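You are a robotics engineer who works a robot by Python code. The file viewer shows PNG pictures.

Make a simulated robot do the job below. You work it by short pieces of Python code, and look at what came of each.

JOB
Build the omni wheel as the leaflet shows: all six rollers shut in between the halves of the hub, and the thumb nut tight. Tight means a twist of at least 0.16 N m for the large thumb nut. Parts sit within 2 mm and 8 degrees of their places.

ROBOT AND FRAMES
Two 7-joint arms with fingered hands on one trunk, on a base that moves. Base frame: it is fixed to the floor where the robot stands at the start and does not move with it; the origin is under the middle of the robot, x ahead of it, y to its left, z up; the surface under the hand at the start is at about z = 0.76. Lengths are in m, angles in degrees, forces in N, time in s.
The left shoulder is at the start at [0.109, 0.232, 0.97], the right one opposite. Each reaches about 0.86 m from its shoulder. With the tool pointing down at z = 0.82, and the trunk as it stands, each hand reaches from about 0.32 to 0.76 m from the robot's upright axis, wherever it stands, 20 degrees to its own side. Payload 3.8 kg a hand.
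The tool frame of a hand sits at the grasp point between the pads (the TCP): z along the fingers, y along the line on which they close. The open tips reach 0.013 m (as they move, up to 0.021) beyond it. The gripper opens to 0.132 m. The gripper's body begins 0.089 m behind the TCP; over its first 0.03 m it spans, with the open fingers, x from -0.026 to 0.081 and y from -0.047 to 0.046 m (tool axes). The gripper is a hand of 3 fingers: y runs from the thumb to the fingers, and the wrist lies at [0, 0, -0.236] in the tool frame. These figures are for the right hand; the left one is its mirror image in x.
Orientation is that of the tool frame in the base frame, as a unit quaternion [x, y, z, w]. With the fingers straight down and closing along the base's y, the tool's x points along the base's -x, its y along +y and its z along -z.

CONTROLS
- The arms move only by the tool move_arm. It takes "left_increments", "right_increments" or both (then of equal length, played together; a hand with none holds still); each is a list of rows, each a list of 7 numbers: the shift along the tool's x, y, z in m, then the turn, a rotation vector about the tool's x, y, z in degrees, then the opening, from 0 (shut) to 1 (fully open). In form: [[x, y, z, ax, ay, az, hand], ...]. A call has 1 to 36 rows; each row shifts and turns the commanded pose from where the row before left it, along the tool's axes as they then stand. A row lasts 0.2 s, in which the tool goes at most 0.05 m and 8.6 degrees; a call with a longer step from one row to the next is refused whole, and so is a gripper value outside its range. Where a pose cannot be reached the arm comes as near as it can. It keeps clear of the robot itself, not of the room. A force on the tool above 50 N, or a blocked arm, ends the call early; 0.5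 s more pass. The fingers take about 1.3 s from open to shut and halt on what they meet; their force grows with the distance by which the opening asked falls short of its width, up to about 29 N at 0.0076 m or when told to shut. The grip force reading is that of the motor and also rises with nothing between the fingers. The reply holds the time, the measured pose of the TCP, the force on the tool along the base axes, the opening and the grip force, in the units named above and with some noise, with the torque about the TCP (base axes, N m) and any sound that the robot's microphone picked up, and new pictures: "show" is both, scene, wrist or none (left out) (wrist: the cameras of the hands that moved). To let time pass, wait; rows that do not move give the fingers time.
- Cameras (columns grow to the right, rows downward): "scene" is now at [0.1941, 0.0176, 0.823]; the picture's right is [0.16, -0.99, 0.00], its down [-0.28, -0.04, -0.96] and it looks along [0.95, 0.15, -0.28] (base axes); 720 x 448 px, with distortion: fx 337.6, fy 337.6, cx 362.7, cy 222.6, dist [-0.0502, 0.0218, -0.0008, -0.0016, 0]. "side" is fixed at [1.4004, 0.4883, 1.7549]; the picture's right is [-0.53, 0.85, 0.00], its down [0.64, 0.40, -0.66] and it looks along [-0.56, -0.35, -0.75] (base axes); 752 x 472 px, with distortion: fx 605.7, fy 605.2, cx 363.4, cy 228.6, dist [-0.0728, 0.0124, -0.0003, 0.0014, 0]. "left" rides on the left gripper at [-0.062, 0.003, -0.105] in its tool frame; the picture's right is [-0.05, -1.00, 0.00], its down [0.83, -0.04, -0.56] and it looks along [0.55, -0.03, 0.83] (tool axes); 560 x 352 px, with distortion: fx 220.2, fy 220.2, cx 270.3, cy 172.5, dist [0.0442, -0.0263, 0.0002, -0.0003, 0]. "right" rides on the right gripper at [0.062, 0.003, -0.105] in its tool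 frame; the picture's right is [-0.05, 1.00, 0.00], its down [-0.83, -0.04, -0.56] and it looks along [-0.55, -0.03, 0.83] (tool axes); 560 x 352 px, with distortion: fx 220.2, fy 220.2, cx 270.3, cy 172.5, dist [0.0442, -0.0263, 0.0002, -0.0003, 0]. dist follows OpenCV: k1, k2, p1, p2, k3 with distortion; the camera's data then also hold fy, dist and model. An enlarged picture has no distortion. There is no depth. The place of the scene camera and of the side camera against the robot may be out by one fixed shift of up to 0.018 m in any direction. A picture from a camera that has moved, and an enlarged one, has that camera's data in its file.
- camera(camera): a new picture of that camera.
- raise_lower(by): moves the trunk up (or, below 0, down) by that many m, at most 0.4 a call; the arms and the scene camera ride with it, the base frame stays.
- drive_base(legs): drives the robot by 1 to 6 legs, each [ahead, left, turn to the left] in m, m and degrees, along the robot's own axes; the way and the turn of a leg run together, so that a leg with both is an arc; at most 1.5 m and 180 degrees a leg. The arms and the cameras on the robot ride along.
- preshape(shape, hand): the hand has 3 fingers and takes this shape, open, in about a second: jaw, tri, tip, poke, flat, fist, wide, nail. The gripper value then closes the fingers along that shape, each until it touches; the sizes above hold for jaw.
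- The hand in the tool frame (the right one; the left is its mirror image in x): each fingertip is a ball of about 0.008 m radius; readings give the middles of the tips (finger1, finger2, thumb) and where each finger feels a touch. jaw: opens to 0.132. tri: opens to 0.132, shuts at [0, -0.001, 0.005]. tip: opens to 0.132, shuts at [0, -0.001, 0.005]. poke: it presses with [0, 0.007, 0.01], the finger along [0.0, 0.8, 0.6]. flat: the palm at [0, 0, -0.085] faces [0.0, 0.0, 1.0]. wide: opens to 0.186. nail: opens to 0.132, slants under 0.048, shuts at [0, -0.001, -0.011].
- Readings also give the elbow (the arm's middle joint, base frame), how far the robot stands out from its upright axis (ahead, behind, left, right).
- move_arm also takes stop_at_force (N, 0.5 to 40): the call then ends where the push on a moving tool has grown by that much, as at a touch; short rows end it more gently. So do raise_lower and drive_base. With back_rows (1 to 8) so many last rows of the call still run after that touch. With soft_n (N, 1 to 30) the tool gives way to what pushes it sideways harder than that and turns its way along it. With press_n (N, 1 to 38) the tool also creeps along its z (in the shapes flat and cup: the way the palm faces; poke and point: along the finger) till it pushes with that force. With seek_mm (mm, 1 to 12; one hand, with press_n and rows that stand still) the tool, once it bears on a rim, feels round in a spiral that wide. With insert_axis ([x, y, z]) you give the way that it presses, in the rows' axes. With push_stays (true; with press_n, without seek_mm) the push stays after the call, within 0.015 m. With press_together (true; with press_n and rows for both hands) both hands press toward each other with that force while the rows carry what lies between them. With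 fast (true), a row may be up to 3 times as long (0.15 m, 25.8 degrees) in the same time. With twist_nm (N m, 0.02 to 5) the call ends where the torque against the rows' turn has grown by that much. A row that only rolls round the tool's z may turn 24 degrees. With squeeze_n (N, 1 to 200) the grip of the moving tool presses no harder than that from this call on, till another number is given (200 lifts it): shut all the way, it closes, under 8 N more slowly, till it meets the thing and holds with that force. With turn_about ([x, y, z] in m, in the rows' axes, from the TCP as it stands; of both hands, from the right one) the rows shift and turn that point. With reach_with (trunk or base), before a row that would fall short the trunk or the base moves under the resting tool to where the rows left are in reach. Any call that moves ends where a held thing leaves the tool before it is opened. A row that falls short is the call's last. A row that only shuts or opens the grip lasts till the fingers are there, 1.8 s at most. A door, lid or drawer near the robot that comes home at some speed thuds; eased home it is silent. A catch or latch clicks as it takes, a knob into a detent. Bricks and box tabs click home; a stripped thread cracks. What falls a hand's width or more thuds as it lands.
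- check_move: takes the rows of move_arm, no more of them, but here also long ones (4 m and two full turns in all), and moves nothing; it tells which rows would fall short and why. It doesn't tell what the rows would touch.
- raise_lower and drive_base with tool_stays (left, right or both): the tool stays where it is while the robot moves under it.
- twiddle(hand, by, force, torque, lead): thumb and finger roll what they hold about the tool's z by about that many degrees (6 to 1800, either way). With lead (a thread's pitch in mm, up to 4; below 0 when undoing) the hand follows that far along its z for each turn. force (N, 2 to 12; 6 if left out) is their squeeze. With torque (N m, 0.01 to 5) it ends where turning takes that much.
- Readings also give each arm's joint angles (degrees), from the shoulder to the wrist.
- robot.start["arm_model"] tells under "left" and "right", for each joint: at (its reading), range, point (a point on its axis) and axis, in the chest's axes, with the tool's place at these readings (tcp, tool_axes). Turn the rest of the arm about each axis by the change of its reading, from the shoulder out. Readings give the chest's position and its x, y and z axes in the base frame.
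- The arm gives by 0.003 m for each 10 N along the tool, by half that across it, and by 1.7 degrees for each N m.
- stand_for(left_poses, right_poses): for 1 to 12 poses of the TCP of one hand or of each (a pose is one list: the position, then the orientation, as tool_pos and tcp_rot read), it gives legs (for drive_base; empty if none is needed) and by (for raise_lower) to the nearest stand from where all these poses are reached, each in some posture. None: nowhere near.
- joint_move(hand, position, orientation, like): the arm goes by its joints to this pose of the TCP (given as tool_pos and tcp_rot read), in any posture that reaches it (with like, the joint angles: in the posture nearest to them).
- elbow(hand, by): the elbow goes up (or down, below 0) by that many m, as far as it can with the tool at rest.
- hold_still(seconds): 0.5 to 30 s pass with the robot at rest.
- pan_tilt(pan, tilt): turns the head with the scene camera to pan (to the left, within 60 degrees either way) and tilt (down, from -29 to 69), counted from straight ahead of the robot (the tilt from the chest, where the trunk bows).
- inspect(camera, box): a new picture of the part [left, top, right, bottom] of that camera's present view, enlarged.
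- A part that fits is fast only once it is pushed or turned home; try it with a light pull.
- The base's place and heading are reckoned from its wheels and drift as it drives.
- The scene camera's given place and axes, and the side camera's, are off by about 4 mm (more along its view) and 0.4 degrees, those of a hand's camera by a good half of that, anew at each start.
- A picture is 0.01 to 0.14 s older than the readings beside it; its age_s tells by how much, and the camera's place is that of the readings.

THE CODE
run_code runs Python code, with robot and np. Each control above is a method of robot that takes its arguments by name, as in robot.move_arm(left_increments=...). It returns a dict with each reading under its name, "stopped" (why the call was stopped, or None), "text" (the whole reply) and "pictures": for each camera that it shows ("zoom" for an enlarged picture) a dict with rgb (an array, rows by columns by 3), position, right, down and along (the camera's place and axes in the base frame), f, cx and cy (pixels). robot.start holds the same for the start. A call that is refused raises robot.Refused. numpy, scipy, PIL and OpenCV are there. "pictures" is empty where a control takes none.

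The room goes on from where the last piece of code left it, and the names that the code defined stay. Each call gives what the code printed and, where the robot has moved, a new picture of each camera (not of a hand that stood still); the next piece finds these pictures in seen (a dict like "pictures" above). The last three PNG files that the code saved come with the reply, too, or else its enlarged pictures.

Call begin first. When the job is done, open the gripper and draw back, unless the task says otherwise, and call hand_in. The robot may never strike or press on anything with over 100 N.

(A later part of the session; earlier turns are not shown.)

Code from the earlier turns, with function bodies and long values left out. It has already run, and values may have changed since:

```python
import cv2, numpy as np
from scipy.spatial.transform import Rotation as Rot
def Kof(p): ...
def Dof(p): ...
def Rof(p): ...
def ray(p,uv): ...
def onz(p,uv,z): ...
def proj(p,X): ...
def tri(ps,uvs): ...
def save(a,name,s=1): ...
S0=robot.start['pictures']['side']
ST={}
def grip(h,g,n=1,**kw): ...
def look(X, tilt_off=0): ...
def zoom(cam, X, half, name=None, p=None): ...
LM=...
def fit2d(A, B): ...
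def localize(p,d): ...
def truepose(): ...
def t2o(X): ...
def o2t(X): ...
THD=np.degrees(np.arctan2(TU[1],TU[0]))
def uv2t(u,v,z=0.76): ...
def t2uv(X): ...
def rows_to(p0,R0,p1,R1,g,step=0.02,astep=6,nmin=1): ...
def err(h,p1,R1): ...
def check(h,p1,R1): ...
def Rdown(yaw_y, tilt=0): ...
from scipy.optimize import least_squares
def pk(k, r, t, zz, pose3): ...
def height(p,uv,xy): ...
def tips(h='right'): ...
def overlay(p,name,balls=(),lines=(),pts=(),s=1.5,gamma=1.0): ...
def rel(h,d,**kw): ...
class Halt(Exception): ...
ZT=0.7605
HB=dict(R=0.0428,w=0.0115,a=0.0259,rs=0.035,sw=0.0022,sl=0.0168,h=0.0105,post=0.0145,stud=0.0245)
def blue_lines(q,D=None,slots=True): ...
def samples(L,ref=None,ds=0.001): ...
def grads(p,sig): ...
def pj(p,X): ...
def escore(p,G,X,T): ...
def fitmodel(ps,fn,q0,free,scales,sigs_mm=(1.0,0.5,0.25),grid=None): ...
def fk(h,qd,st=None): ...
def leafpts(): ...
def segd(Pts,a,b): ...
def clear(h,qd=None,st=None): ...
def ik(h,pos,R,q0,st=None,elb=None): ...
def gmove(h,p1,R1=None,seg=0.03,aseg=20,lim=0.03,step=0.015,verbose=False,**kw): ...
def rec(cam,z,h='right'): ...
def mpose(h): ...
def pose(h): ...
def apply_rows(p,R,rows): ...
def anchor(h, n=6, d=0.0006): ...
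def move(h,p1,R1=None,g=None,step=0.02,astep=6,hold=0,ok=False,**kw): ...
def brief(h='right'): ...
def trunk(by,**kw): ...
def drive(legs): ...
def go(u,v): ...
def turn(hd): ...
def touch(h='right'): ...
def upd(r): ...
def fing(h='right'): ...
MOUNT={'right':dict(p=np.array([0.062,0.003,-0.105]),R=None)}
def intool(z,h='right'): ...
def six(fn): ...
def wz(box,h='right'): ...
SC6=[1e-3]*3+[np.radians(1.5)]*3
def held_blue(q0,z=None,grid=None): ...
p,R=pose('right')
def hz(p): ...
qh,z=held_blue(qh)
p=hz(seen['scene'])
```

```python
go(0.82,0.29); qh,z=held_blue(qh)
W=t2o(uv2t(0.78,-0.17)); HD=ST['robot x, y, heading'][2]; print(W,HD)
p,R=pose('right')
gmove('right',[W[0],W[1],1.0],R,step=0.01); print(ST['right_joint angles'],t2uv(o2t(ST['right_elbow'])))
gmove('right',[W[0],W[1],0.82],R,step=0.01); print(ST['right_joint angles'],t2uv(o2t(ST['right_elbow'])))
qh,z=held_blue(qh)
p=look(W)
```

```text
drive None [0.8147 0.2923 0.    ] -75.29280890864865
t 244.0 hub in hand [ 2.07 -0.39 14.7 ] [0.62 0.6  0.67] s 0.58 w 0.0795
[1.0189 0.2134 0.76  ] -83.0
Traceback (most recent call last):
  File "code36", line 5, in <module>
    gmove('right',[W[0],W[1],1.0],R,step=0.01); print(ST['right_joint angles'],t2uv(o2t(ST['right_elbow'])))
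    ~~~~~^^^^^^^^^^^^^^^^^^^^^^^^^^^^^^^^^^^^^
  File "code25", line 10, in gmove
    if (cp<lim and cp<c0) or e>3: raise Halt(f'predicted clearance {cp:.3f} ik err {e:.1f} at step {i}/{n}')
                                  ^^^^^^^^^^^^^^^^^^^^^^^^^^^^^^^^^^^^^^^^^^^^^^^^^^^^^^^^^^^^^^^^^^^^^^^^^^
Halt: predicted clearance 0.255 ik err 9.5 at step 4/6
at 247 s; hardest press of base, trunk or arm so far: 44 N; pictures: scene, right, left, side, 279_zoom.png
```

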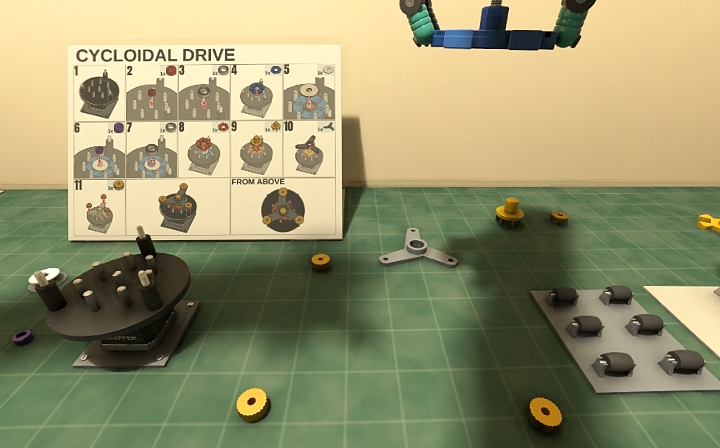

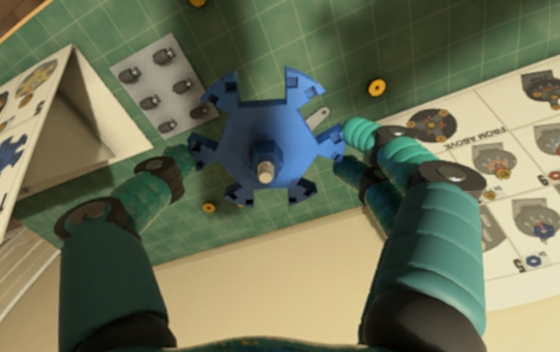

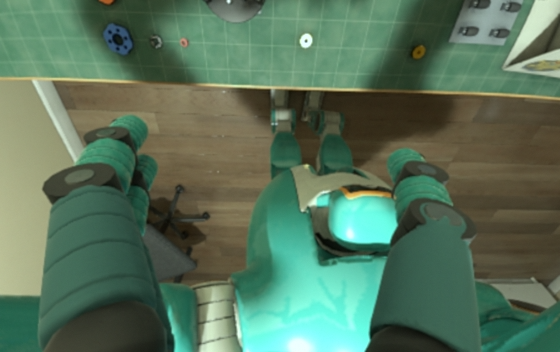

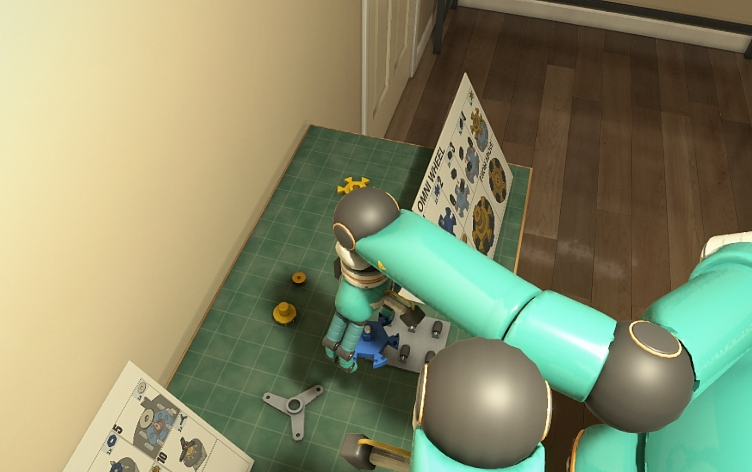

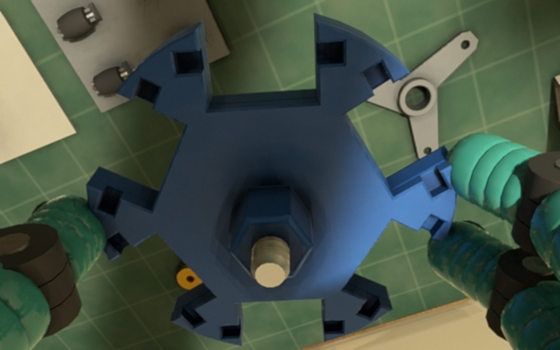

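```python
print(ST['right_joint angles'],t2uv(o2t(ST['right_tool_pos'])),t2uv(o2t(ST['right_elbow'])))
p,R=pose('right')
def simpath(h,way,q=None):
    q=np.array(ST[h+'_joint angles'] if q is None else q);p0,R0=pose(h)
    for p1,R1 in way:
        p1=np.array(p1);rv=(R0.inv()*R1).as_rotvec();n=int(max(1,np.linalg.norm(p1-p0)/0.03,np.degrees(np.linalg.norm(rv))/20));em=0;cm=9
        for i in range(1,n+1):
            q,e=ik(h,p0+(p1-p0)*i/n,R0*Rot.from_rotvec(rv*i/n),q);em=max(em,e);cm=min(cm,min(clear(h,q)))
        print(' ->',t2uv(o2t(p1)).round(3),'err %.1f clear %.3f'%(em,cm),q.round(0),'elbow',t2uv(o2t(fk(h,q)[0][3])).round(2));p0,R0=p1,R1
    return q
simpath('right',[([p[0],p[1],0.86],R),([W[0],W[1],0.82],R),([W[0],W[1],0.775],R)])
check('right',[W[0],W[1],0.82],R)
for q0 in ([100,60,-50,100,-50,90,0],[80,30,-30,90,-30,60,0],[100,60,50,100,50,90,0],[60,40,0,90,0,0,0]):
    q,e=ik('right',np.array([W[0],W[1],0.8]),Rdown(HD+90),q0);print(q.round(0),round(e,1),t2uv(o2t(fk('right',q)[0][3])).round(2),clear('right',q))
```

```text
[150.4, -23.9, 142.1, 91.2, 69.5, 84.3, 81.0] [ 0.7161 -0.1937  1.0498] [0.8333 0.0794 1.3039]
 -> [ 0.716 -0.194  0.86 ] err 22.8 clear 0.201 [129. -23. 147.  85.  78.  70.  79.] elbow [0.81 0.02 1.22]
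 -> [ 0.78 -0.17  0.82] err 52.1 clear 0.224 [121. -23. 147.  68.  74.  75.  94.] elbow [0.8  0.01 1.18]
 -> [ 0.78  -0.17   0.775] err 49.5 clear 0.258 [115. -23. 147.  63.  73.  70.  96.] elbow [0.79 0.   1.16]
right hand would fall short: row 1, 2, 3, 4, 5 (row 1: joint 2, 3 at its end (1 is at the shoulder); short by 0.024 m and 0.0 degrees; another posture of the arm reaches the last pose; with reach_with the robot looks for a place from which the rows are in reach)
right fingertips at the last pose, as now bent (base frame): [[1.069, 0.215, 0.815], [1.063, 0.192, 0.814], [0.971, 0.224, 0.817]]
[  77.   31.  -69.   89. -109.   86.  162.] 0.0 [ 0.51 -0.05  1.06] (np.float64(0.09684025162772253), np.float64(0.3569508382299889))
[  75.   31.  -67.   89. -112.   89.  161.] 0.0 [ 0.51 -0.04  1.05] (np.float64(0.09546942081313387), np.float64(0.3569490169626968))
[118. -23. 147.  66.  75.  73.  75.] 51.0 [0.8  0.01 1.17] (np.float64(0.25261638166516187), np.float64(0.27498244255988))
[  63.   22.  -48.   88.   52. -103.  -27.] 0.0 [ 0.53 -0.01  0.99] (np.float64(0.09832837887456894), np.float64(0.3570018099213525))
at 247 s; hardest press of base, trunk or arm so far: 44 N; pictures: scene, side
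```

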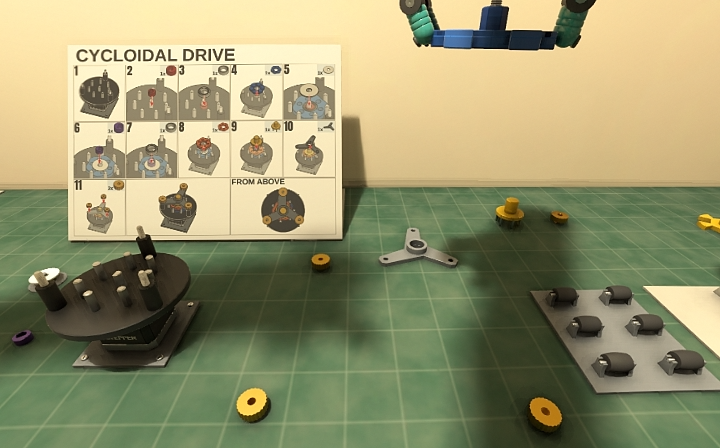

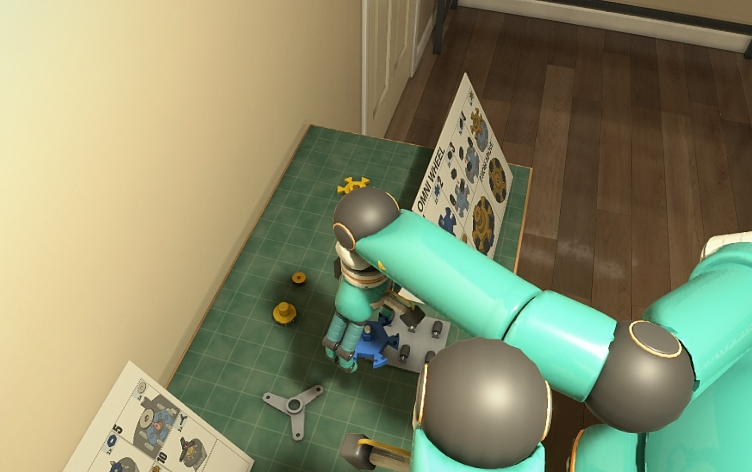

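```python
p,R=pose('right')
gmove('right',t2o(uv2t(0.63,-0.24,1.06)),R,step=0.01); print(ST['right_joint angles'])
go(0.99,0.38); qh,z=held_blue(qh)
r=upd(robot.pan_tilt(pan=-15,tilt=32))
W=t2o(uv2t(0.78,-0.17));p,R=pose('right')
simpath('right',[([W[0],W[1],1.0],R),([W[0],W[1],0.82],R),([W[0],W[1],0.775],R)])
```

```text
min clearance 0.185
[142.2, -11.8, 134.3, 83.4, 66.0, 84.6, 74.8]
drive None [0.9902 0.3819 0.    ] -74.89280890864865
t 254.0 hub in hand [ 1.88 -0.52 15.04] [-0.02  0.51  0.8 ] s 0.57 w 0.0795
 -> [ 0.78 -0.17  1.  ] err 0.0 clear 0.290 [134.  -9. 135.  81.  69.  79.  73.] elbow [0.93 0.08 1.28]
 -> [ 0.78 -0.17  0.82] err 0.0 clear 0.278 [117. -12. 141.  77.  78.  62.  72.] elbow [0.92 0.06 1.19]
 -> [ 0.78  -0.17   0.775] err 0.0 clear 0.276 [112. -11. 142.  73.  79.  58.  73.] elbow [0.91 0.05 1.16]
at 255 s; hardest press of base, trunk or arm so far: 44 N; pictures: scene, right, left, side, 291_zoom.png
```

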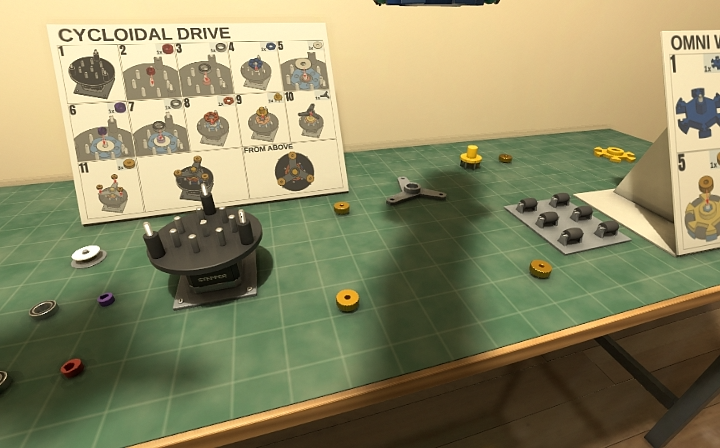

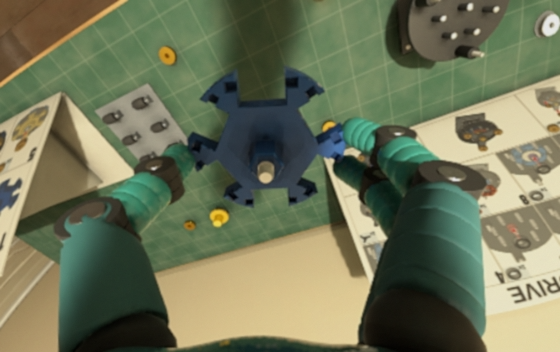

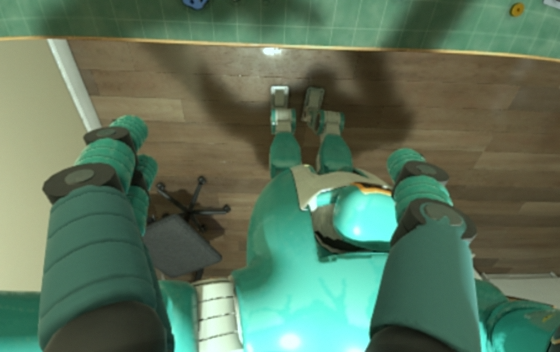

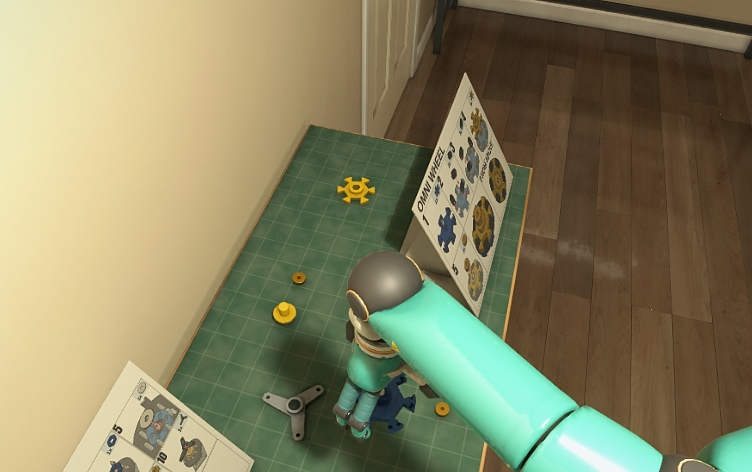

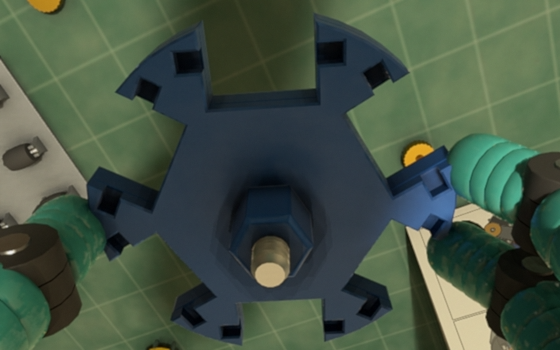

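```python
LM['nut3']=tuple(uv2t(0.9105,-0.0939,0.769));LM['nut4']=tuple(uv2t(0.873,-0.3017,0.769))
localize(hz(seen['scene']),{'lb_far':(677,255),'nut1':(505.5,156),'nut2':(540,265),'tray2':(632,238),'tray3':(566,253),'star':(412,185),'nut3':(347,296),'nut4':(342,205)})
W=t2o(uv2t(0.775,-0.17));p,R=pose('right')
R=Rdown(np.degrees(np.arctan2(*R.as_matrix()[[1,0],1])))
gmove('right',[W[0],W[1],0.95],R,step=0.01)
gmove('right',[W[0],W[1],0.785],R,step=0.008); qh,z=held_blue(qh)
r=move('right',[W[0],W[1],0.770],R,step=0.0008,stop_at_force=2.5,ok=True); brief(); fing()
assert r['stopped']
grip('right',0.74,2); fing()
rel('right',[0,0,0.06],step=0.01); brief()
```

```text
drift 7.4915329051390955 [ 0.0976 -0.0335] res 0.005239391778778545 true pose [1.1381 0.8989] -75.1084670948609
min clearance 0.277
min clearance 0.270
t 266.2 hub in hand [ 2.21 -0.25 14.47] [0.53 0.44 0.79] s 0.64 w 0.0795
STOPPED stopped in row 17 (right hand): the force on the tool changed by as much as was asked; the commanded pose now lies on the row's line, as far along as the tool got
right t 270.1 pos [1.0112 0.2149 0.7748] cmd None z [-0.    -0.003 -1.   ] yaw_y -11.8 F [0.0, 0.0, -0.5] M [-0.03, -0.08, 0.02] w 0.0796 g 10.0 stop stopped in row 17 (right hand): the force on the tool changed by as much as was asked; the commanded pose now lies on the row's line, as far along as the tool got
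  w 0.0796 g 10.0 tips [[11.8, 47.5, 4.5], [-12.1, 46.4, 5.6], [-0.4, -50.3, 4.0]] touch [[0.01, 0.0432, 0.0051], [-0.0084, 0.0428, 0.0078], [0.0009, -0.0445, 0.0035]]
  w 0.0966 g 0.1 tips [[11.3, 56.3, 4.6], [-11.8, 55.7, 5.1], [0.5, -57.7, 3.9]] touch None
right t 273.2 pos [1.0099 0.2142 0.8327] cmd None z [ 0.001  0.006 -1.   ] yaw_y -11.8 F [0.7, -0.5, 0.2] M [0.01, 0.01, 0.0] w 0.0966 g 0.1 stop None
at 273 s; hardest press of base, trunk or arm so far: 44 N; pictures: scene, right, side, 304_zoom.png
```

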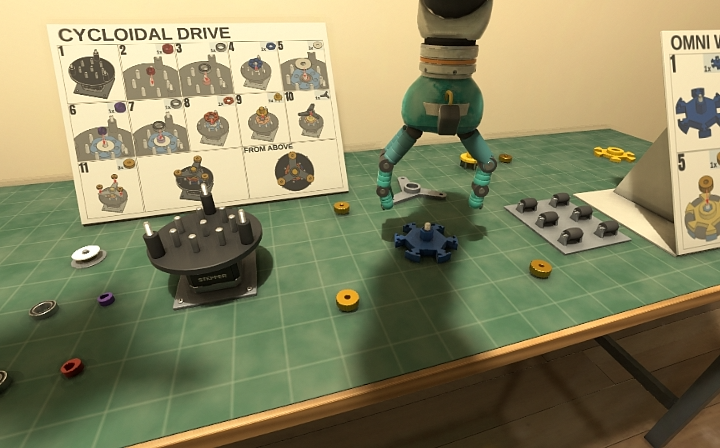

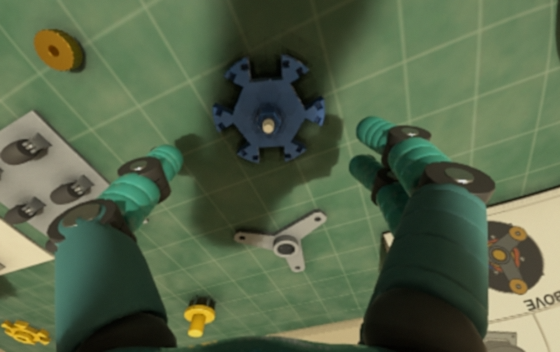

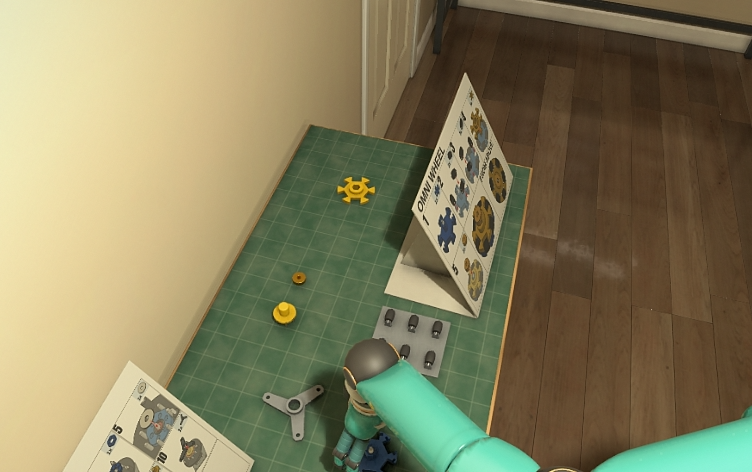

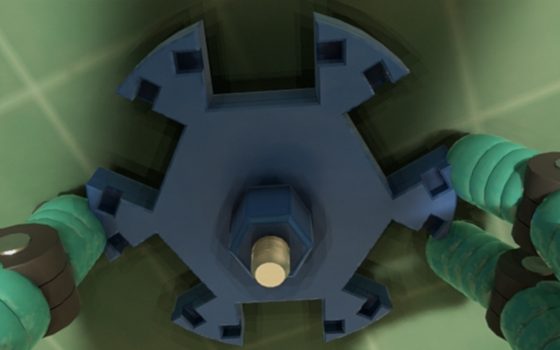

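```python
def rob(a,l,z):
    x,y,hd=ST['robot x, y, heading'];c,s=np.cos(np.radians(hd)),np.sin(np.radians(hd));return np.array([x+c*a-s*l,y+s*a+c*l,z])
p,R=pose('right')
simpath('right',[([p[0],p[1],1.05],R),(rob(0.47,-0.36,1.2),R)])
gmove('right',[p[0],p[1],1.05],R,seg=0.06,step=0.02)
gmove('right',rob(0.47,-0.36,1.2),R,seg=0.06,step=0.02); print(ST['right_joint angles'],t2uv(o2t(ST['right_elbow'])))
go(0.66,0.30); print(clear('right'),clear('left'),t2uv(o2t(ST['right_tool_pos'])))
r=upd(robot.pan_tilt(pan=0,tilt=42))
```

```text
-> [ 0.775 -0.171  1.05 ] err 0.0 clear 0.273 [134.  -9. 126.  79.  71.  88.  72.] elbow [0.94 0.08 1.29]
 -> [ 0.632 -0.088  1.2  ] err 0.0 clear 0.284 [145.   8. 115.  81.  55.  98.  53.] elbow [0.86 0.09 1.38]
min clearance 0.275
min clearance 0.283
[144.2, 7.6, 114.8, 81.2, 55.6, 98.2, 52.7] [0.8644 0.0936 1.3809]
drive None [0.664  0.2994 0.    ] -75.8084670948609
(np.float64(0.24180149028770517), np.float64(0.3578312374502616)) (np.float64(0.4498251733616018), np.float64(0.48180029708406796)) [ 0.2998 -0.1674  1.2017]
at 286 s; hardest press of base, trunk or arm so far: 44 N; pictures: scene, right, left, side
```

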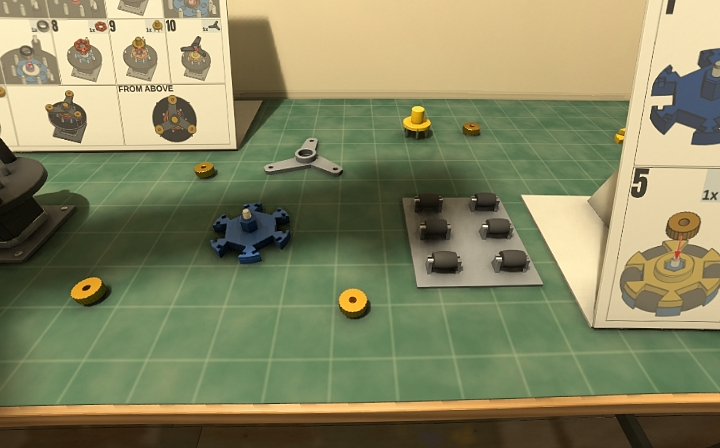

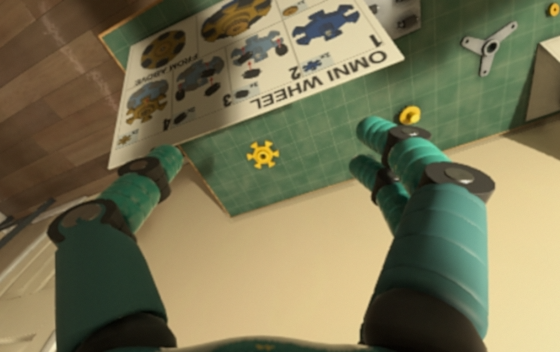

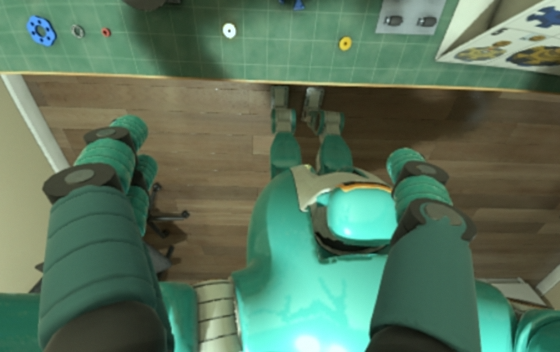

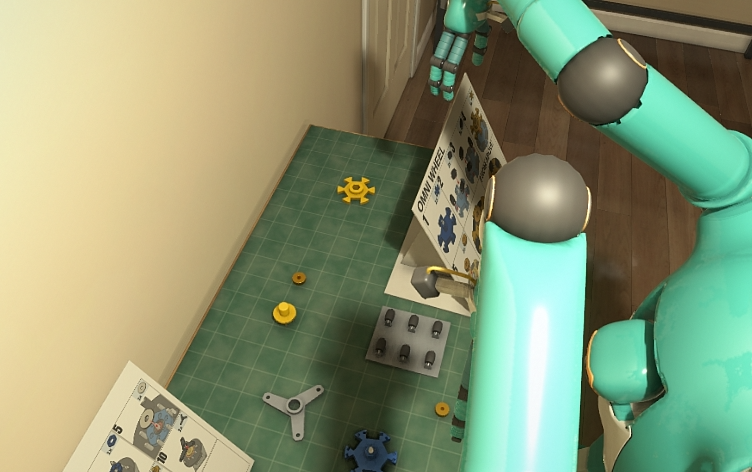

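```python
PF=hz(seen['scene'])
localize(PF,{'lb_far':(594,327),'nut1':(471,127),'nut2':(352,300),'tray2':(543,284),'tray3':(417,286),'star':(306,153),'nut3':(88,287),'nut4':(204,167)})
print(t2uv(truepose()[0]))
ROL=onz(PF,[(443,261),(511,261),(435,228),(497,227),(429,201),(485,200)],0.775)
for x in ROL: print(t2uv(o2t(x)))
print('base corner',t2uv(o2t(onz(PF,(521,196),0.763))), 'leaf edge',t2uv(o2t(onz(PF,(594,327),0.762))))
Hc=onz(PF,(246.5,211),0.7955);print(t2uv(o2t(Hc)))
HD=ST['robot x, y, heading'][2]
for x in ROL:
    q,e=ik('left',x+[0,0,0.005],Rdown(HD),ST['left_joint angles']);print(q.round(0),round(e,1),clear('left',q))
zt=zoom('scene',ROL.mean(0)-[0,0,0.009],0.08,'a.png')
zt1=zoom('scene',ROL[0]-[0,0,0.009],0.028,'b.png')
zt2=zoom('side',uv2t(0.579,-0.125,0.77),0.03,'c.png')
```

```text
drift 7.886596752397711 [ 0.0997 -0.0396] res 0.0077052268178773725 true pose [0.8349 0.7328] -75.41340324760229
[0.6603 0.2992 0.    ]
[ 0.5811 -0.1252  0.775 ]
[ 0.515  -0.1244  0.775 ]
[ 0.5811 -0.1717  0.775 ]
[ 0.514  -0.1728  0.775 ]
[ 0.5805 -0.2179  0.775 ]
[ 0.5141 -0.2195  0.775 ]
base corner [ 0.4588 -0.2428  0.763 ] leaf edge [ 0.4596 -0.0597  0.762 ]
[ 0.7773 -0.1764  0.7955]
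[ 92.  16. -88.  79. -98.  73. -97.] 0.0 (np.float64(0.07908430072946684), np.float64(0.401792645462337))
[  95.    4.  -88.   64.  -95.   73. -100.] 0.0 (np.float64(0.012982031545751206), np.float64(0.4025541027905065))
[  92.   14.  -87.   67.  -96.   73. -107.] 0.0 (np.float64(0.07558062822863836), np.float64(0.3552407741644209))
[  95.   -0.  -87.   47.  -92.   73. -113.] 0.0 (np.float64(0.009973038092017592), np.float64(0.354148203518127))
[  93.    9.  -86.   51.  -92.   73. -119.] 0.0 (np.float64(0.0757283910873227), np.float64(0.30909928452484675))
[  96.  -15.  -86.   11.  -86.   74. -135.] 1.7 (np.float64(0.013470056782664386), np.float64(0.3096406714605731))
at 286 s; hardest press of base, trunk or arm so far: 44 N; pictures: a.png, b.png, c.png
```

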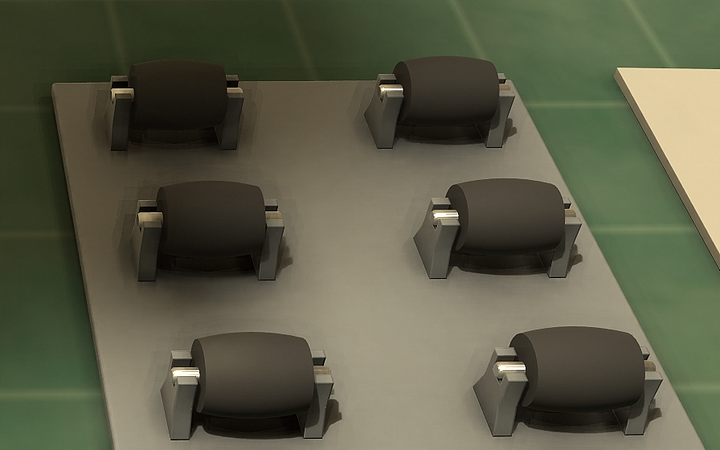

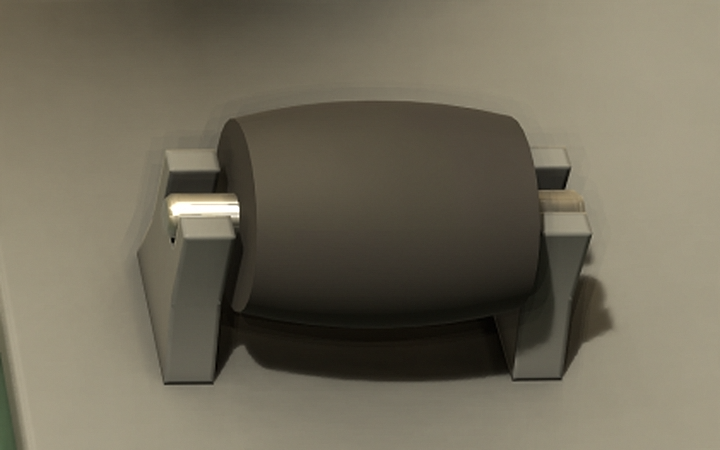

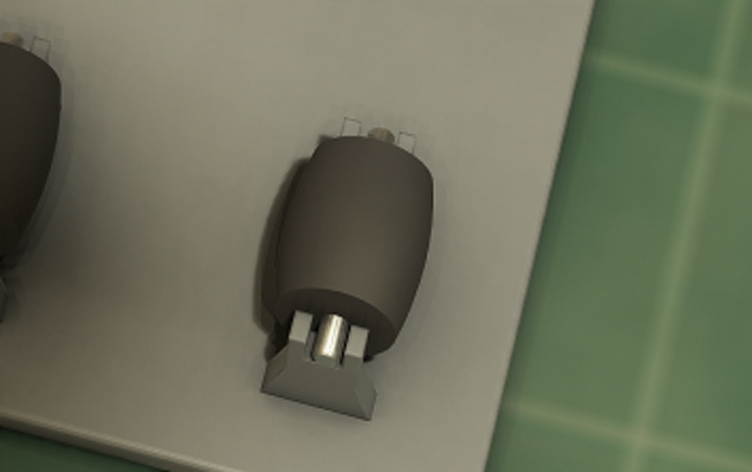

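```python
print('scale px/mm',zt1['f']/((ROL[0]-hz(zt1)['position'])@zt1['along'])/1e3)
go(0.615,0.285); trunk(-0.04); print(clear('right'),clear('left'))
r=upd(robot.pan_tilt(pan=8,tilt=42)); HD=ST['robot x, y, heading'][2]
grip('left',0.75)
p,R=pose('left')
simpath('left',[([Hc[0],Hc[1],1.0],Rdown(HD+90)),([Hc[0],Hc[1],0.86],Rdown(HD+90))])
gmove('left',[Hc[0],Hc[1],1.0],Rdown(HD+90),seg=0.06,step=0.025)
gmove('left',[Hc[0],Hc[1],0.86],Rdown(HD+90),seg=0.06,step=0.025); anchor('left',8); brief('left'); print(ST['left_joint angles'],t2uv(o2t(ST['left_elbow'])))
zl=zoom('left',[Hc[0],Hc[1],0.775],0.085)
q,s=fitmodel([zl],blue_lines,[Hc[0],Hc[1],ZT,np.radians(18)],[0,1,3],[1e-3,1e-3,np.radians(1.5)],grid=[range(-10,11,2),range(-10,11,2),range(-4,5,2)])
print(q,np.degrees(q[3]),s); overlay(zl,'a.png',lines=blue_lines(q),s=2)
```

```text
scale px/mm 12.830793173694342
drive None [0.6139 0.2815 0.    ] -74.91340324760229
(np.float64(0.20197642070221203), np.float64(0.34111256950420094)) (np.float64(0.3876940233985947), np.float64(0.4680109687564488))
 -> [ 0.777 -0.176  1.   ] err 0.0 clear 0.286 [104.  66. -60. 110. -78. 100. -20.] elbow [ 1.04 -0.05  1.18]
 -> [ 0.777 -0.176  0.86 ] err 0.0 clear 0.275 [ 91.  63. -68. 113. -94.  88. -20.] elbow [ 1.05 -0.05  1.11]
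min clearance 0.287
min clearance 0.274
left t 302.2 pos [1.013  0.2094 0.8589] cmd [1.013  0.2094 0.8586] z [-0.003  0.008 -1.   ] yaw_y 7.1 F [0.0, -0.7, 0.0] M [0.02, -0.01, -0.01] w 0.0967 g 0.0 stop None
[99.8, 64.7, -79.1, 112.8, -89.5, 80.5, -19.8] [ 1.0434 -0.0517  1.1472]
[1.0094 0.2143 0.7605 0.3247] 18.606017970811962 0.43807323722642255
at 302 s; hardest press of base, trunk or arm so far: 44 N; pictures: scene, right, left, side, a.png
```

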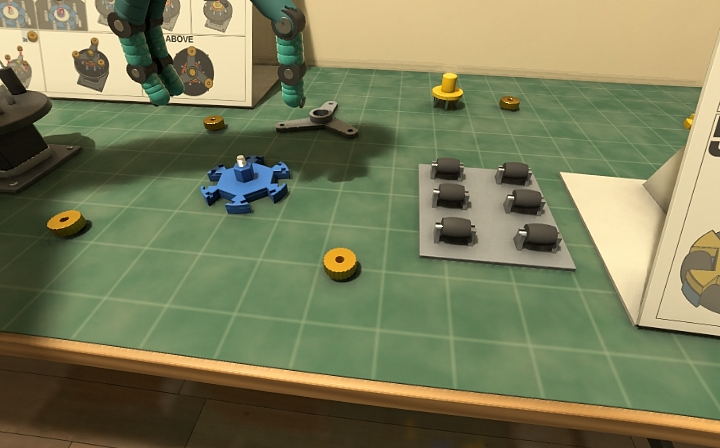

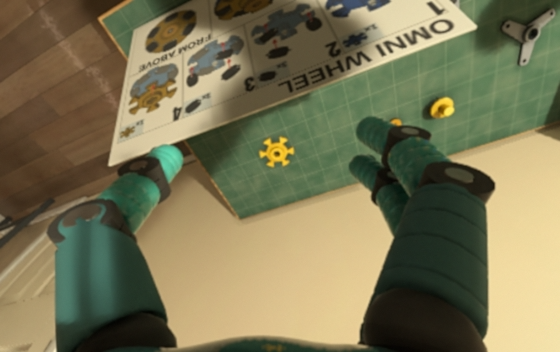

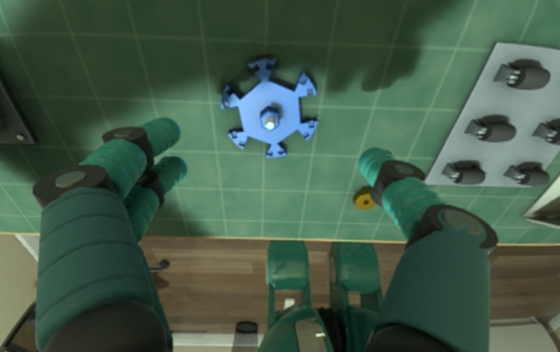

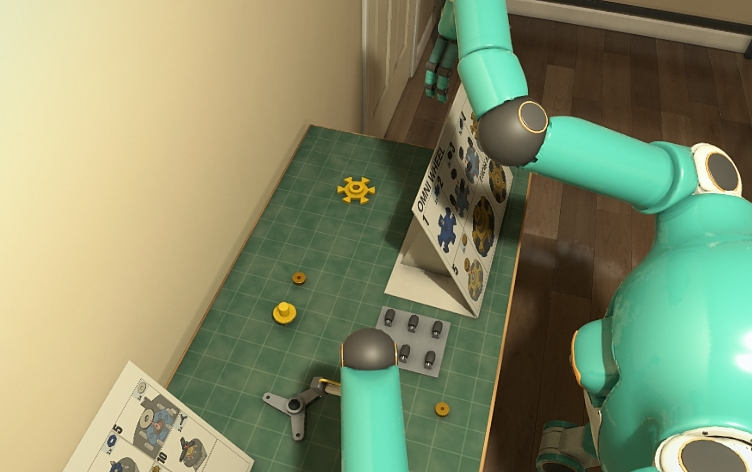

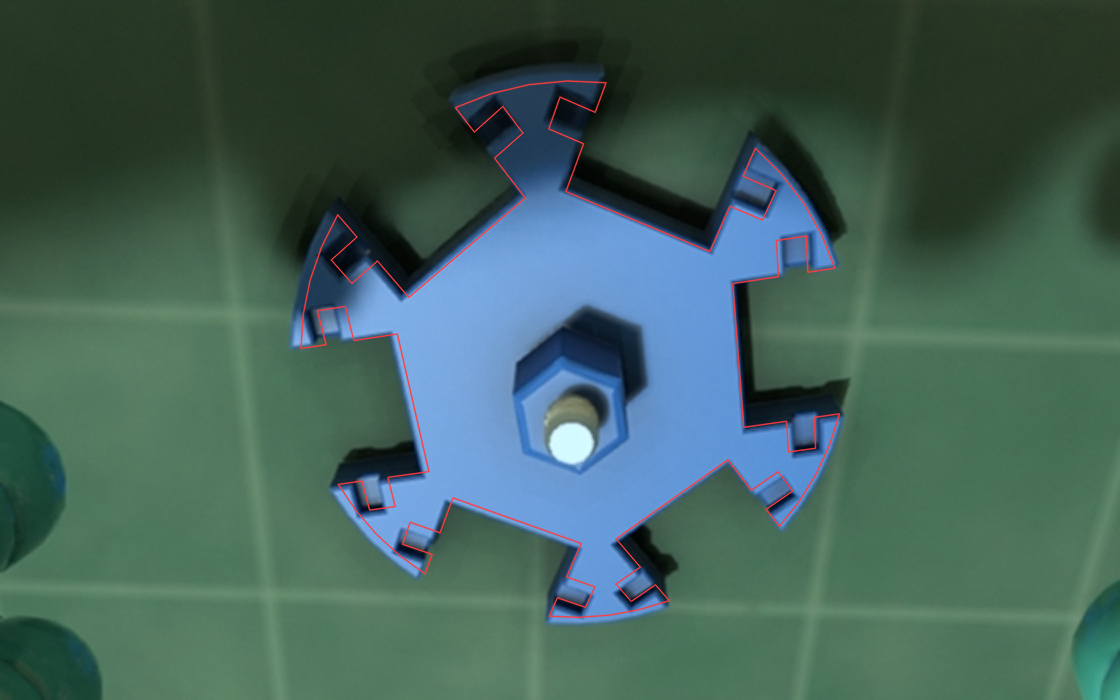

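```python
pc,Rc=pose('left'); Y0=HD+90
MOUNT['left']=dict(p=np.array([-0.062,0.003,-0.105]),R=Rot.from_matrix(Rc.as_matrix().T@Rof(zl)))
def world(z,h='left',tool=None):
    p,R=tool or pose(h); z=dict(z); M=(R*MOUNT[h]['R']).as_matrix()
    z.update(position=p+R.apply(MOUNT[h]['p']),right=M[:,0],down=M[:,1],along=M[:,2],tool=(p,R)); return z
def wzoom(X,half,h='left'):
    base=world(dict(f=220.2,fy=220.2,cx=270.3,cy=172.5,dist=np.array([0.0442,-0.0263,0.0002,-0.0003,0]),rgb=np.zeros((352,560,3))),h)
    return world(zoom(h,X,half,p=base),h)
def w6(fn):
    L0=fn([0,0,0,0])
    def f(q):
        R=Rot.from_rotvec([q[4],q[5],0])*Rot.from_euler('z',q[3])
        return [R.apply(l)+q[:3] for l in L0]
    return f
blueW6=w6(blue_lines)
qB=np.array([1.0094,0.2143,0.7645,0.3247]);CL=[]
def calshot():
    z=wzoom([qB[0],qB[1],0.772],0.08)
    q,s=fitmodel([z],blue_lines,qB,[0,1,2,3],[1e-3,1e-3,1e-3,np.radians(1.5)],sigs_mm=(1.2,0.6),grid=[range(-8,9,2),range(-8,9,2),[0],[0]])
    q6,s6=fitmodel([z],blueW6,np.r_[q,0,0],range(6),SC6,sigs_mm=(0.5,0.25,0.25))
    z['q6']=q6;z['read']=mpose('left');CL.append(z);print((q6[:3]*1e3).round(2),np.degrees(q6[3:]).round(2),'%.2f'%s6,'read-cmd',((z['read'][0]-z['tool'][0])*1e3).round(1),ST['left_joint angles'][5:])
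for dy,tl,zz in [(0,0,0.86),(0,0,0.825),(-60,0,0.825),(-120,0,0.83),(-120,15,0.83),(-60,15,0.83),(0,15,0.83),(60,15,0.83),(120,15,0.83),(170,15,0.83),(170,0,0.825),(120,0,0.825),(60,0,0.825),(60,-15,0.84),(0,-15,0.84),(0,0,0.86)]:
    gmove('left',[qB[0],qB[1],zz],Rdown(Y0+dy,tl),aseg=30,astep=8,hold=1); calshot()
```

```text
min clearance 0.270
[1013.26  212.63  766.18] [18.75 -0.03  0.43] 0.79 read-cmd [-2.  -0.6  0.7] [80.5, -18.1]
min clearance 0.268
[1013.37  212.81  765.26] [18.67  0.14  0.19] 0.78 read-cmd [-1.9 -0.6 -0.2] [77.8, -17.9]
min clearance 0.271
[1011.14  214.68  765.15] [18.31  0.1   0.2 ] 0.80 read-cmd [-1.1 -0.5 -0.1] [76.9, -78.0]
min clearance 0.271
[1011.88  216.53  765.41] [18.36 -0.37  0.11] 0.83 read-cmd [-1.9  0.1  0.2] [76.1, -137.7]
min clearance 0.283
[1012.4   217.02  764.77] [18.37 -0.1   0.52] 0.82 read-cmd [-1.1 -0.6  0.3] [65.7, -128.9]
min clearance 0.250
[1011.45  215.67  765.05] [18.69  0.03 -0.03] 0.76 read-cmd [-1.  -1.1  0.2] [86.0, -64.0]
min clearance 0.209
[1013.06  212.49  764.82] [18.99  0.18  0.34] 0.78 read-cmd [-1.8  0.3 -0.6] [99.0, -12.1]
min clearance 0.210
[1014.2   213.23  764.54] [18.71  0.19  0.02] 0.75 read-cmd [-0.9 -1.5  0.7] [99.0, 36.1]
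min clearance 0.258
[1015.2   215.29  764.54] [18.09  0.37  0.6 ] 0.79 read-cmd [-0.7  0.1 -0.1] [88.3, 88.7]
min clearance 0.295
[1015.08  217.15  765.06] [18.36 -0.27  0.52] 0.80 read-cmd [-1.   0.  -0.4] [75.0, 140.5]
min clearance 0.271
[1014.08  216.76  765.29] [18.36 -0.16  0.18] 0.84 read-cmd [-0.9  0.2 -0.2] [86.8, 151.2]
min clearance 0.269
[1015.48  216.03  765.81] [18.48  0.11 -0.  ] 0.80 read-cmd [-3.1 -0.8 -1.4] [85.0, 101.2]
min clearance 0.270
[1015.05  213.59  765.3 ] [18.25  0.05 -0.13] 0.75 read-cmd [-2.9 -0.7 -1. ] [83.2, 41.3]
min clearance 0.284
[1015.03  214.58  765.81] [18.56  0.11  0.08] 0.77 read-cmd [-1.  -0.3 -0.1] [73.2, 48.0]
min clearance 0.294
[1014.38  212.98  765.83] [18.12  0.24 -0.19] 0.77 read-cmd [-1.3 -0.2 -0.2] [68.3, -28.4]
min clearance 0.272
[1012.34  213.22  765.91] [18.58  0.76  0.44] 0.79 read-cmd [-0.3 -0.2 -0.3] [84.1, -18.1]
at 333 s; hardest press of base, trunk or arm so far: 44 N; pictures: scene, left, side, 389_zoom.png, 392_zoom.png, 394_zoom.png
```

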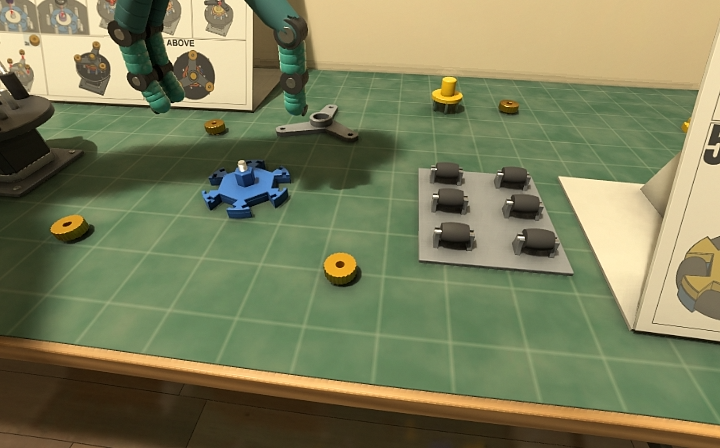

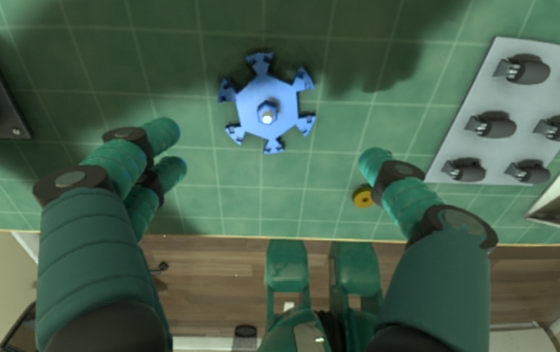

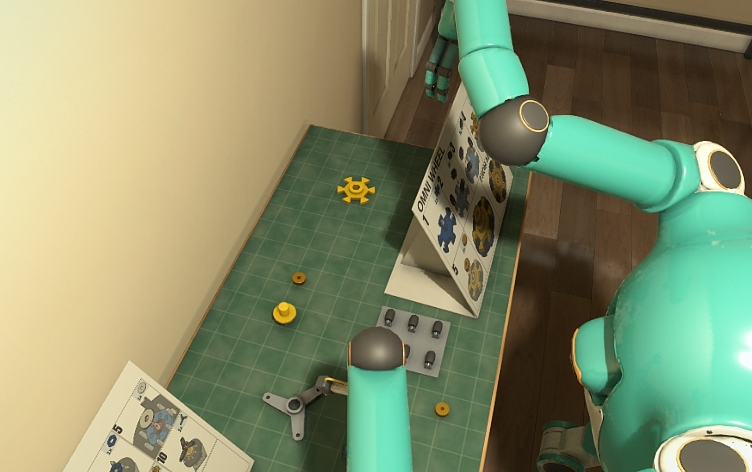

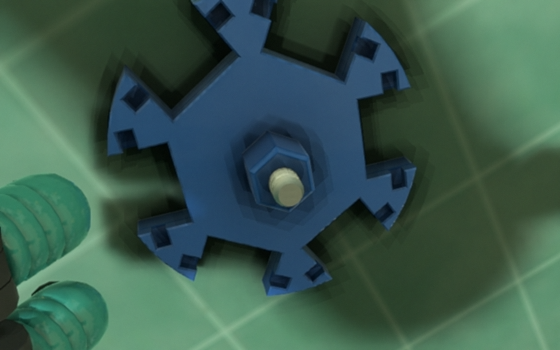

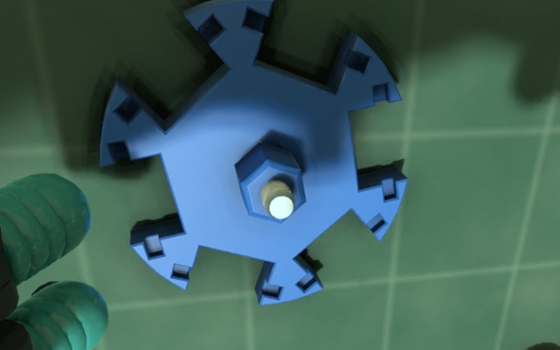

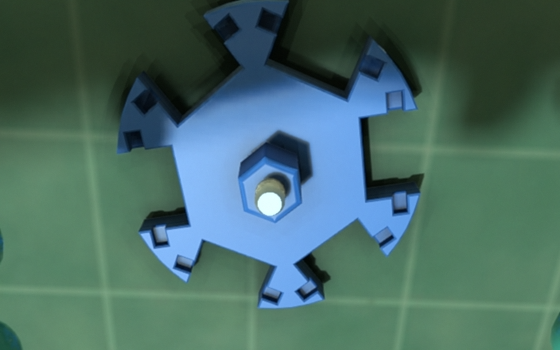

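```python
X0,_=samples(blue_lines([0,0,0,0]),ds=0.01)
def hubpts(q6,s=1): return (Rot.from_rotvec([q6[4],q6[5],0])*Rot.from_euler('z',q6[3])).apply((X0-[0,0,HB['h']])*s+[0,0,HB['h']])+q6[:3]
obs=[pj(z,hubpts(z['q6'])) for z in CL]
M0=dict(MOUNT['left'])
def bres(x,use_read=False):
    MOUNT['left']=dict(p=M0['p']+x[:3]*1e-3,R=M0['R']*Rot.from_rotvec(np.radians(x[3:6])))
    q6=np.r_[qB[:3]+x[6:9]*1e-3,qB[3]+np.radians(x[9]),np.radians(x[10:12])]
    return np.concatenate([(pj(world(z,tool=z['read'] if use_read else z['tool']),hubpts(q6,1+x[12]/100))-o).ravel() for z,o in zip(CL,obs)])
for ur in(True,False):
    o=least_squares(bres,np.zeros(13),args=(ur,));print(o.x.round(2),'rms px',o.fun.std())
    print(o.fun.reshape(len(CL),-1,2).mean(1).round(1).tolist())
bres(o.x); print(MOUNT['left']['p'],qB[:3]+o.x[6:9]*1e-3); xcal=o.x
print('px/mm',CL[1]['f']/170)
```

```text
[-3.83  2.05 -2.59 -0.65  0.32  0.03  2.94  0.36 -6.41  0.08 -0.05  0.23  6.64] rms px 1.9869576685897987
[[-2.0, 0.6], [-0.6, 0.5], [-0.6, 0.4], [-1.2, 1.7], [0.2, -3.2], [2.1, -1.7], [1.6, 1.1], [-2.1, 0.7], [0.9, 2.4], [-1.9, 2.0], [-0.7, 1.0], [4.0, -3.8], [-2.9, -3.6], [0.3, 0.5], [0.8, 0.3], [2.1, 0.8]]
[ 0.99  0.05  1.36  0.01 -0.17 -0.16  4.15  0.81 -3.1  -0.04  0.08 -0.    1.63] rms px 1.255194460510282
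[[0.9, 1.3], [0.8, 1.1], [-1.7, 0.6], [-0.5, 0.2], [-0.1, -0.4], [-0.8, -2.3], [2.0, 2.8], [-0.4, -1.4], [1.4, -0.6], [-0.8, 0.9], [0.3, -0.8], [0.4, 0.1], [-0.7, 0.1], [-0.3, -1.6], [1.5, 0.5], [-2.1, -0.7]]
[-0.061   0.0031 -0.1036] [1.0136 0.2151 0.7614]
px/mm 3.41
at 333 s; hardest press of base, trunk or arm so far: 44 N; pictures: none, as the robot has not moved
```

```python
qB=np.array([1.0136,0.2151,0.7614,0.3247]);HB0=dict(HB);n0=len(CL)
Rr=Rdown(Y0)
for d,zz in [((0.04,0,0),0.85),((-0.04,0,0),0.85),((0,0.035,0),0.85),((0,-0.035,0),0.85),((-0.02,0,0),0.92),((0,0,0),0.815)]:
    gmove('left',np.array([qB[0],qB[1],zz])+Rr.apply(d),Rr,seg=0.1,hold=1); calshot()
obs=[pj(z,hubpts(z['q6'])) for z in CL]; M0=dict(MOUNT['left'])
o=least_squares(bres,np.zeros(13));print(o.x.round(2),'rms px',o.fun.std());print(o.fun.reshape(len(CL),-1,2).mean(1).round(1).tolist())
bres(o.x); print(MOUNT['left']['p'],qB[:3]+o.x[6:9]*1e-3); xcal=o.x
```

```text
min clearance 0.278
[1013.1   214.69  764.65] [18.52  0.44  0.15] 0.73 read-cmd [-1.1  0.5 -1.1] [82.2, -12.1]
min clearance 0.276
[1014.05  213.62  764.16] [18.6   0.23 -0.14] 0.85 read-cmd [-1.6 -1.4  1.3] [83.3, -25.0]
min clearance 0.312
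[1013.66  214.01  763.98] [18.53  0.46 -0.11] 0.80 read-cmd [-0.3 -0.1 -1. ] [81.8, -22.9]
min clearance 0.241
[1012.98  212.88  764.38] [18.71  0.26  0.36] 0.78 read-cmd [-1.7 -0.3  0.8] [83.8, -14.3]
min clearance 0.277
[1013.85  213.71  764.88] [18.57  0.39 -0.21] 0.85 read-cmd [-1.2 -0.3  1.2] [89.5, -22.0]
min clearance 0.271
[1014.3   214.18  763.01] [18.64  0.36 -0.06] 0.78 read-cmd [-1.9 -0.4  0.5] [80.0, -18.5]
[-0.04 -0.02  0.45 -0.11  0.1  -0.46 -0.06  0.03  0.12  0.43  0.18 -0.08  1.35] rms px 1.307513670458963
[[1.3, 0.6], [0.7, 0.7], [-1.8, 0.2], [-0.6, -0.1], [-0.2, -0.2], [-0.9, -2.3], [2.1, 2.9], [-0.3, -1.2], [1.4, -0.3], [-0.8, 1.2], [0.2, -1.0], [0.4, -0.1], [-0.6, -0.2], [-0.1, -2.6], [1.6, -0.6], [-1.7, -1.4], [-0.6, -0.8], [0.1, -0.2], [-1.7, 1.4], [-0.9, 2.6], [0.6, 0.2], [1.9, 1.2]]
[-0.061   0.003  -0.1032] [1.0135 0.2151 0.7615]
at 343 s; hardest press of base, trunk or arm so far: 44 N; pictures: scene, left, side, 403_zoom.png, 405_zoom.png, 408_zoom.png
```

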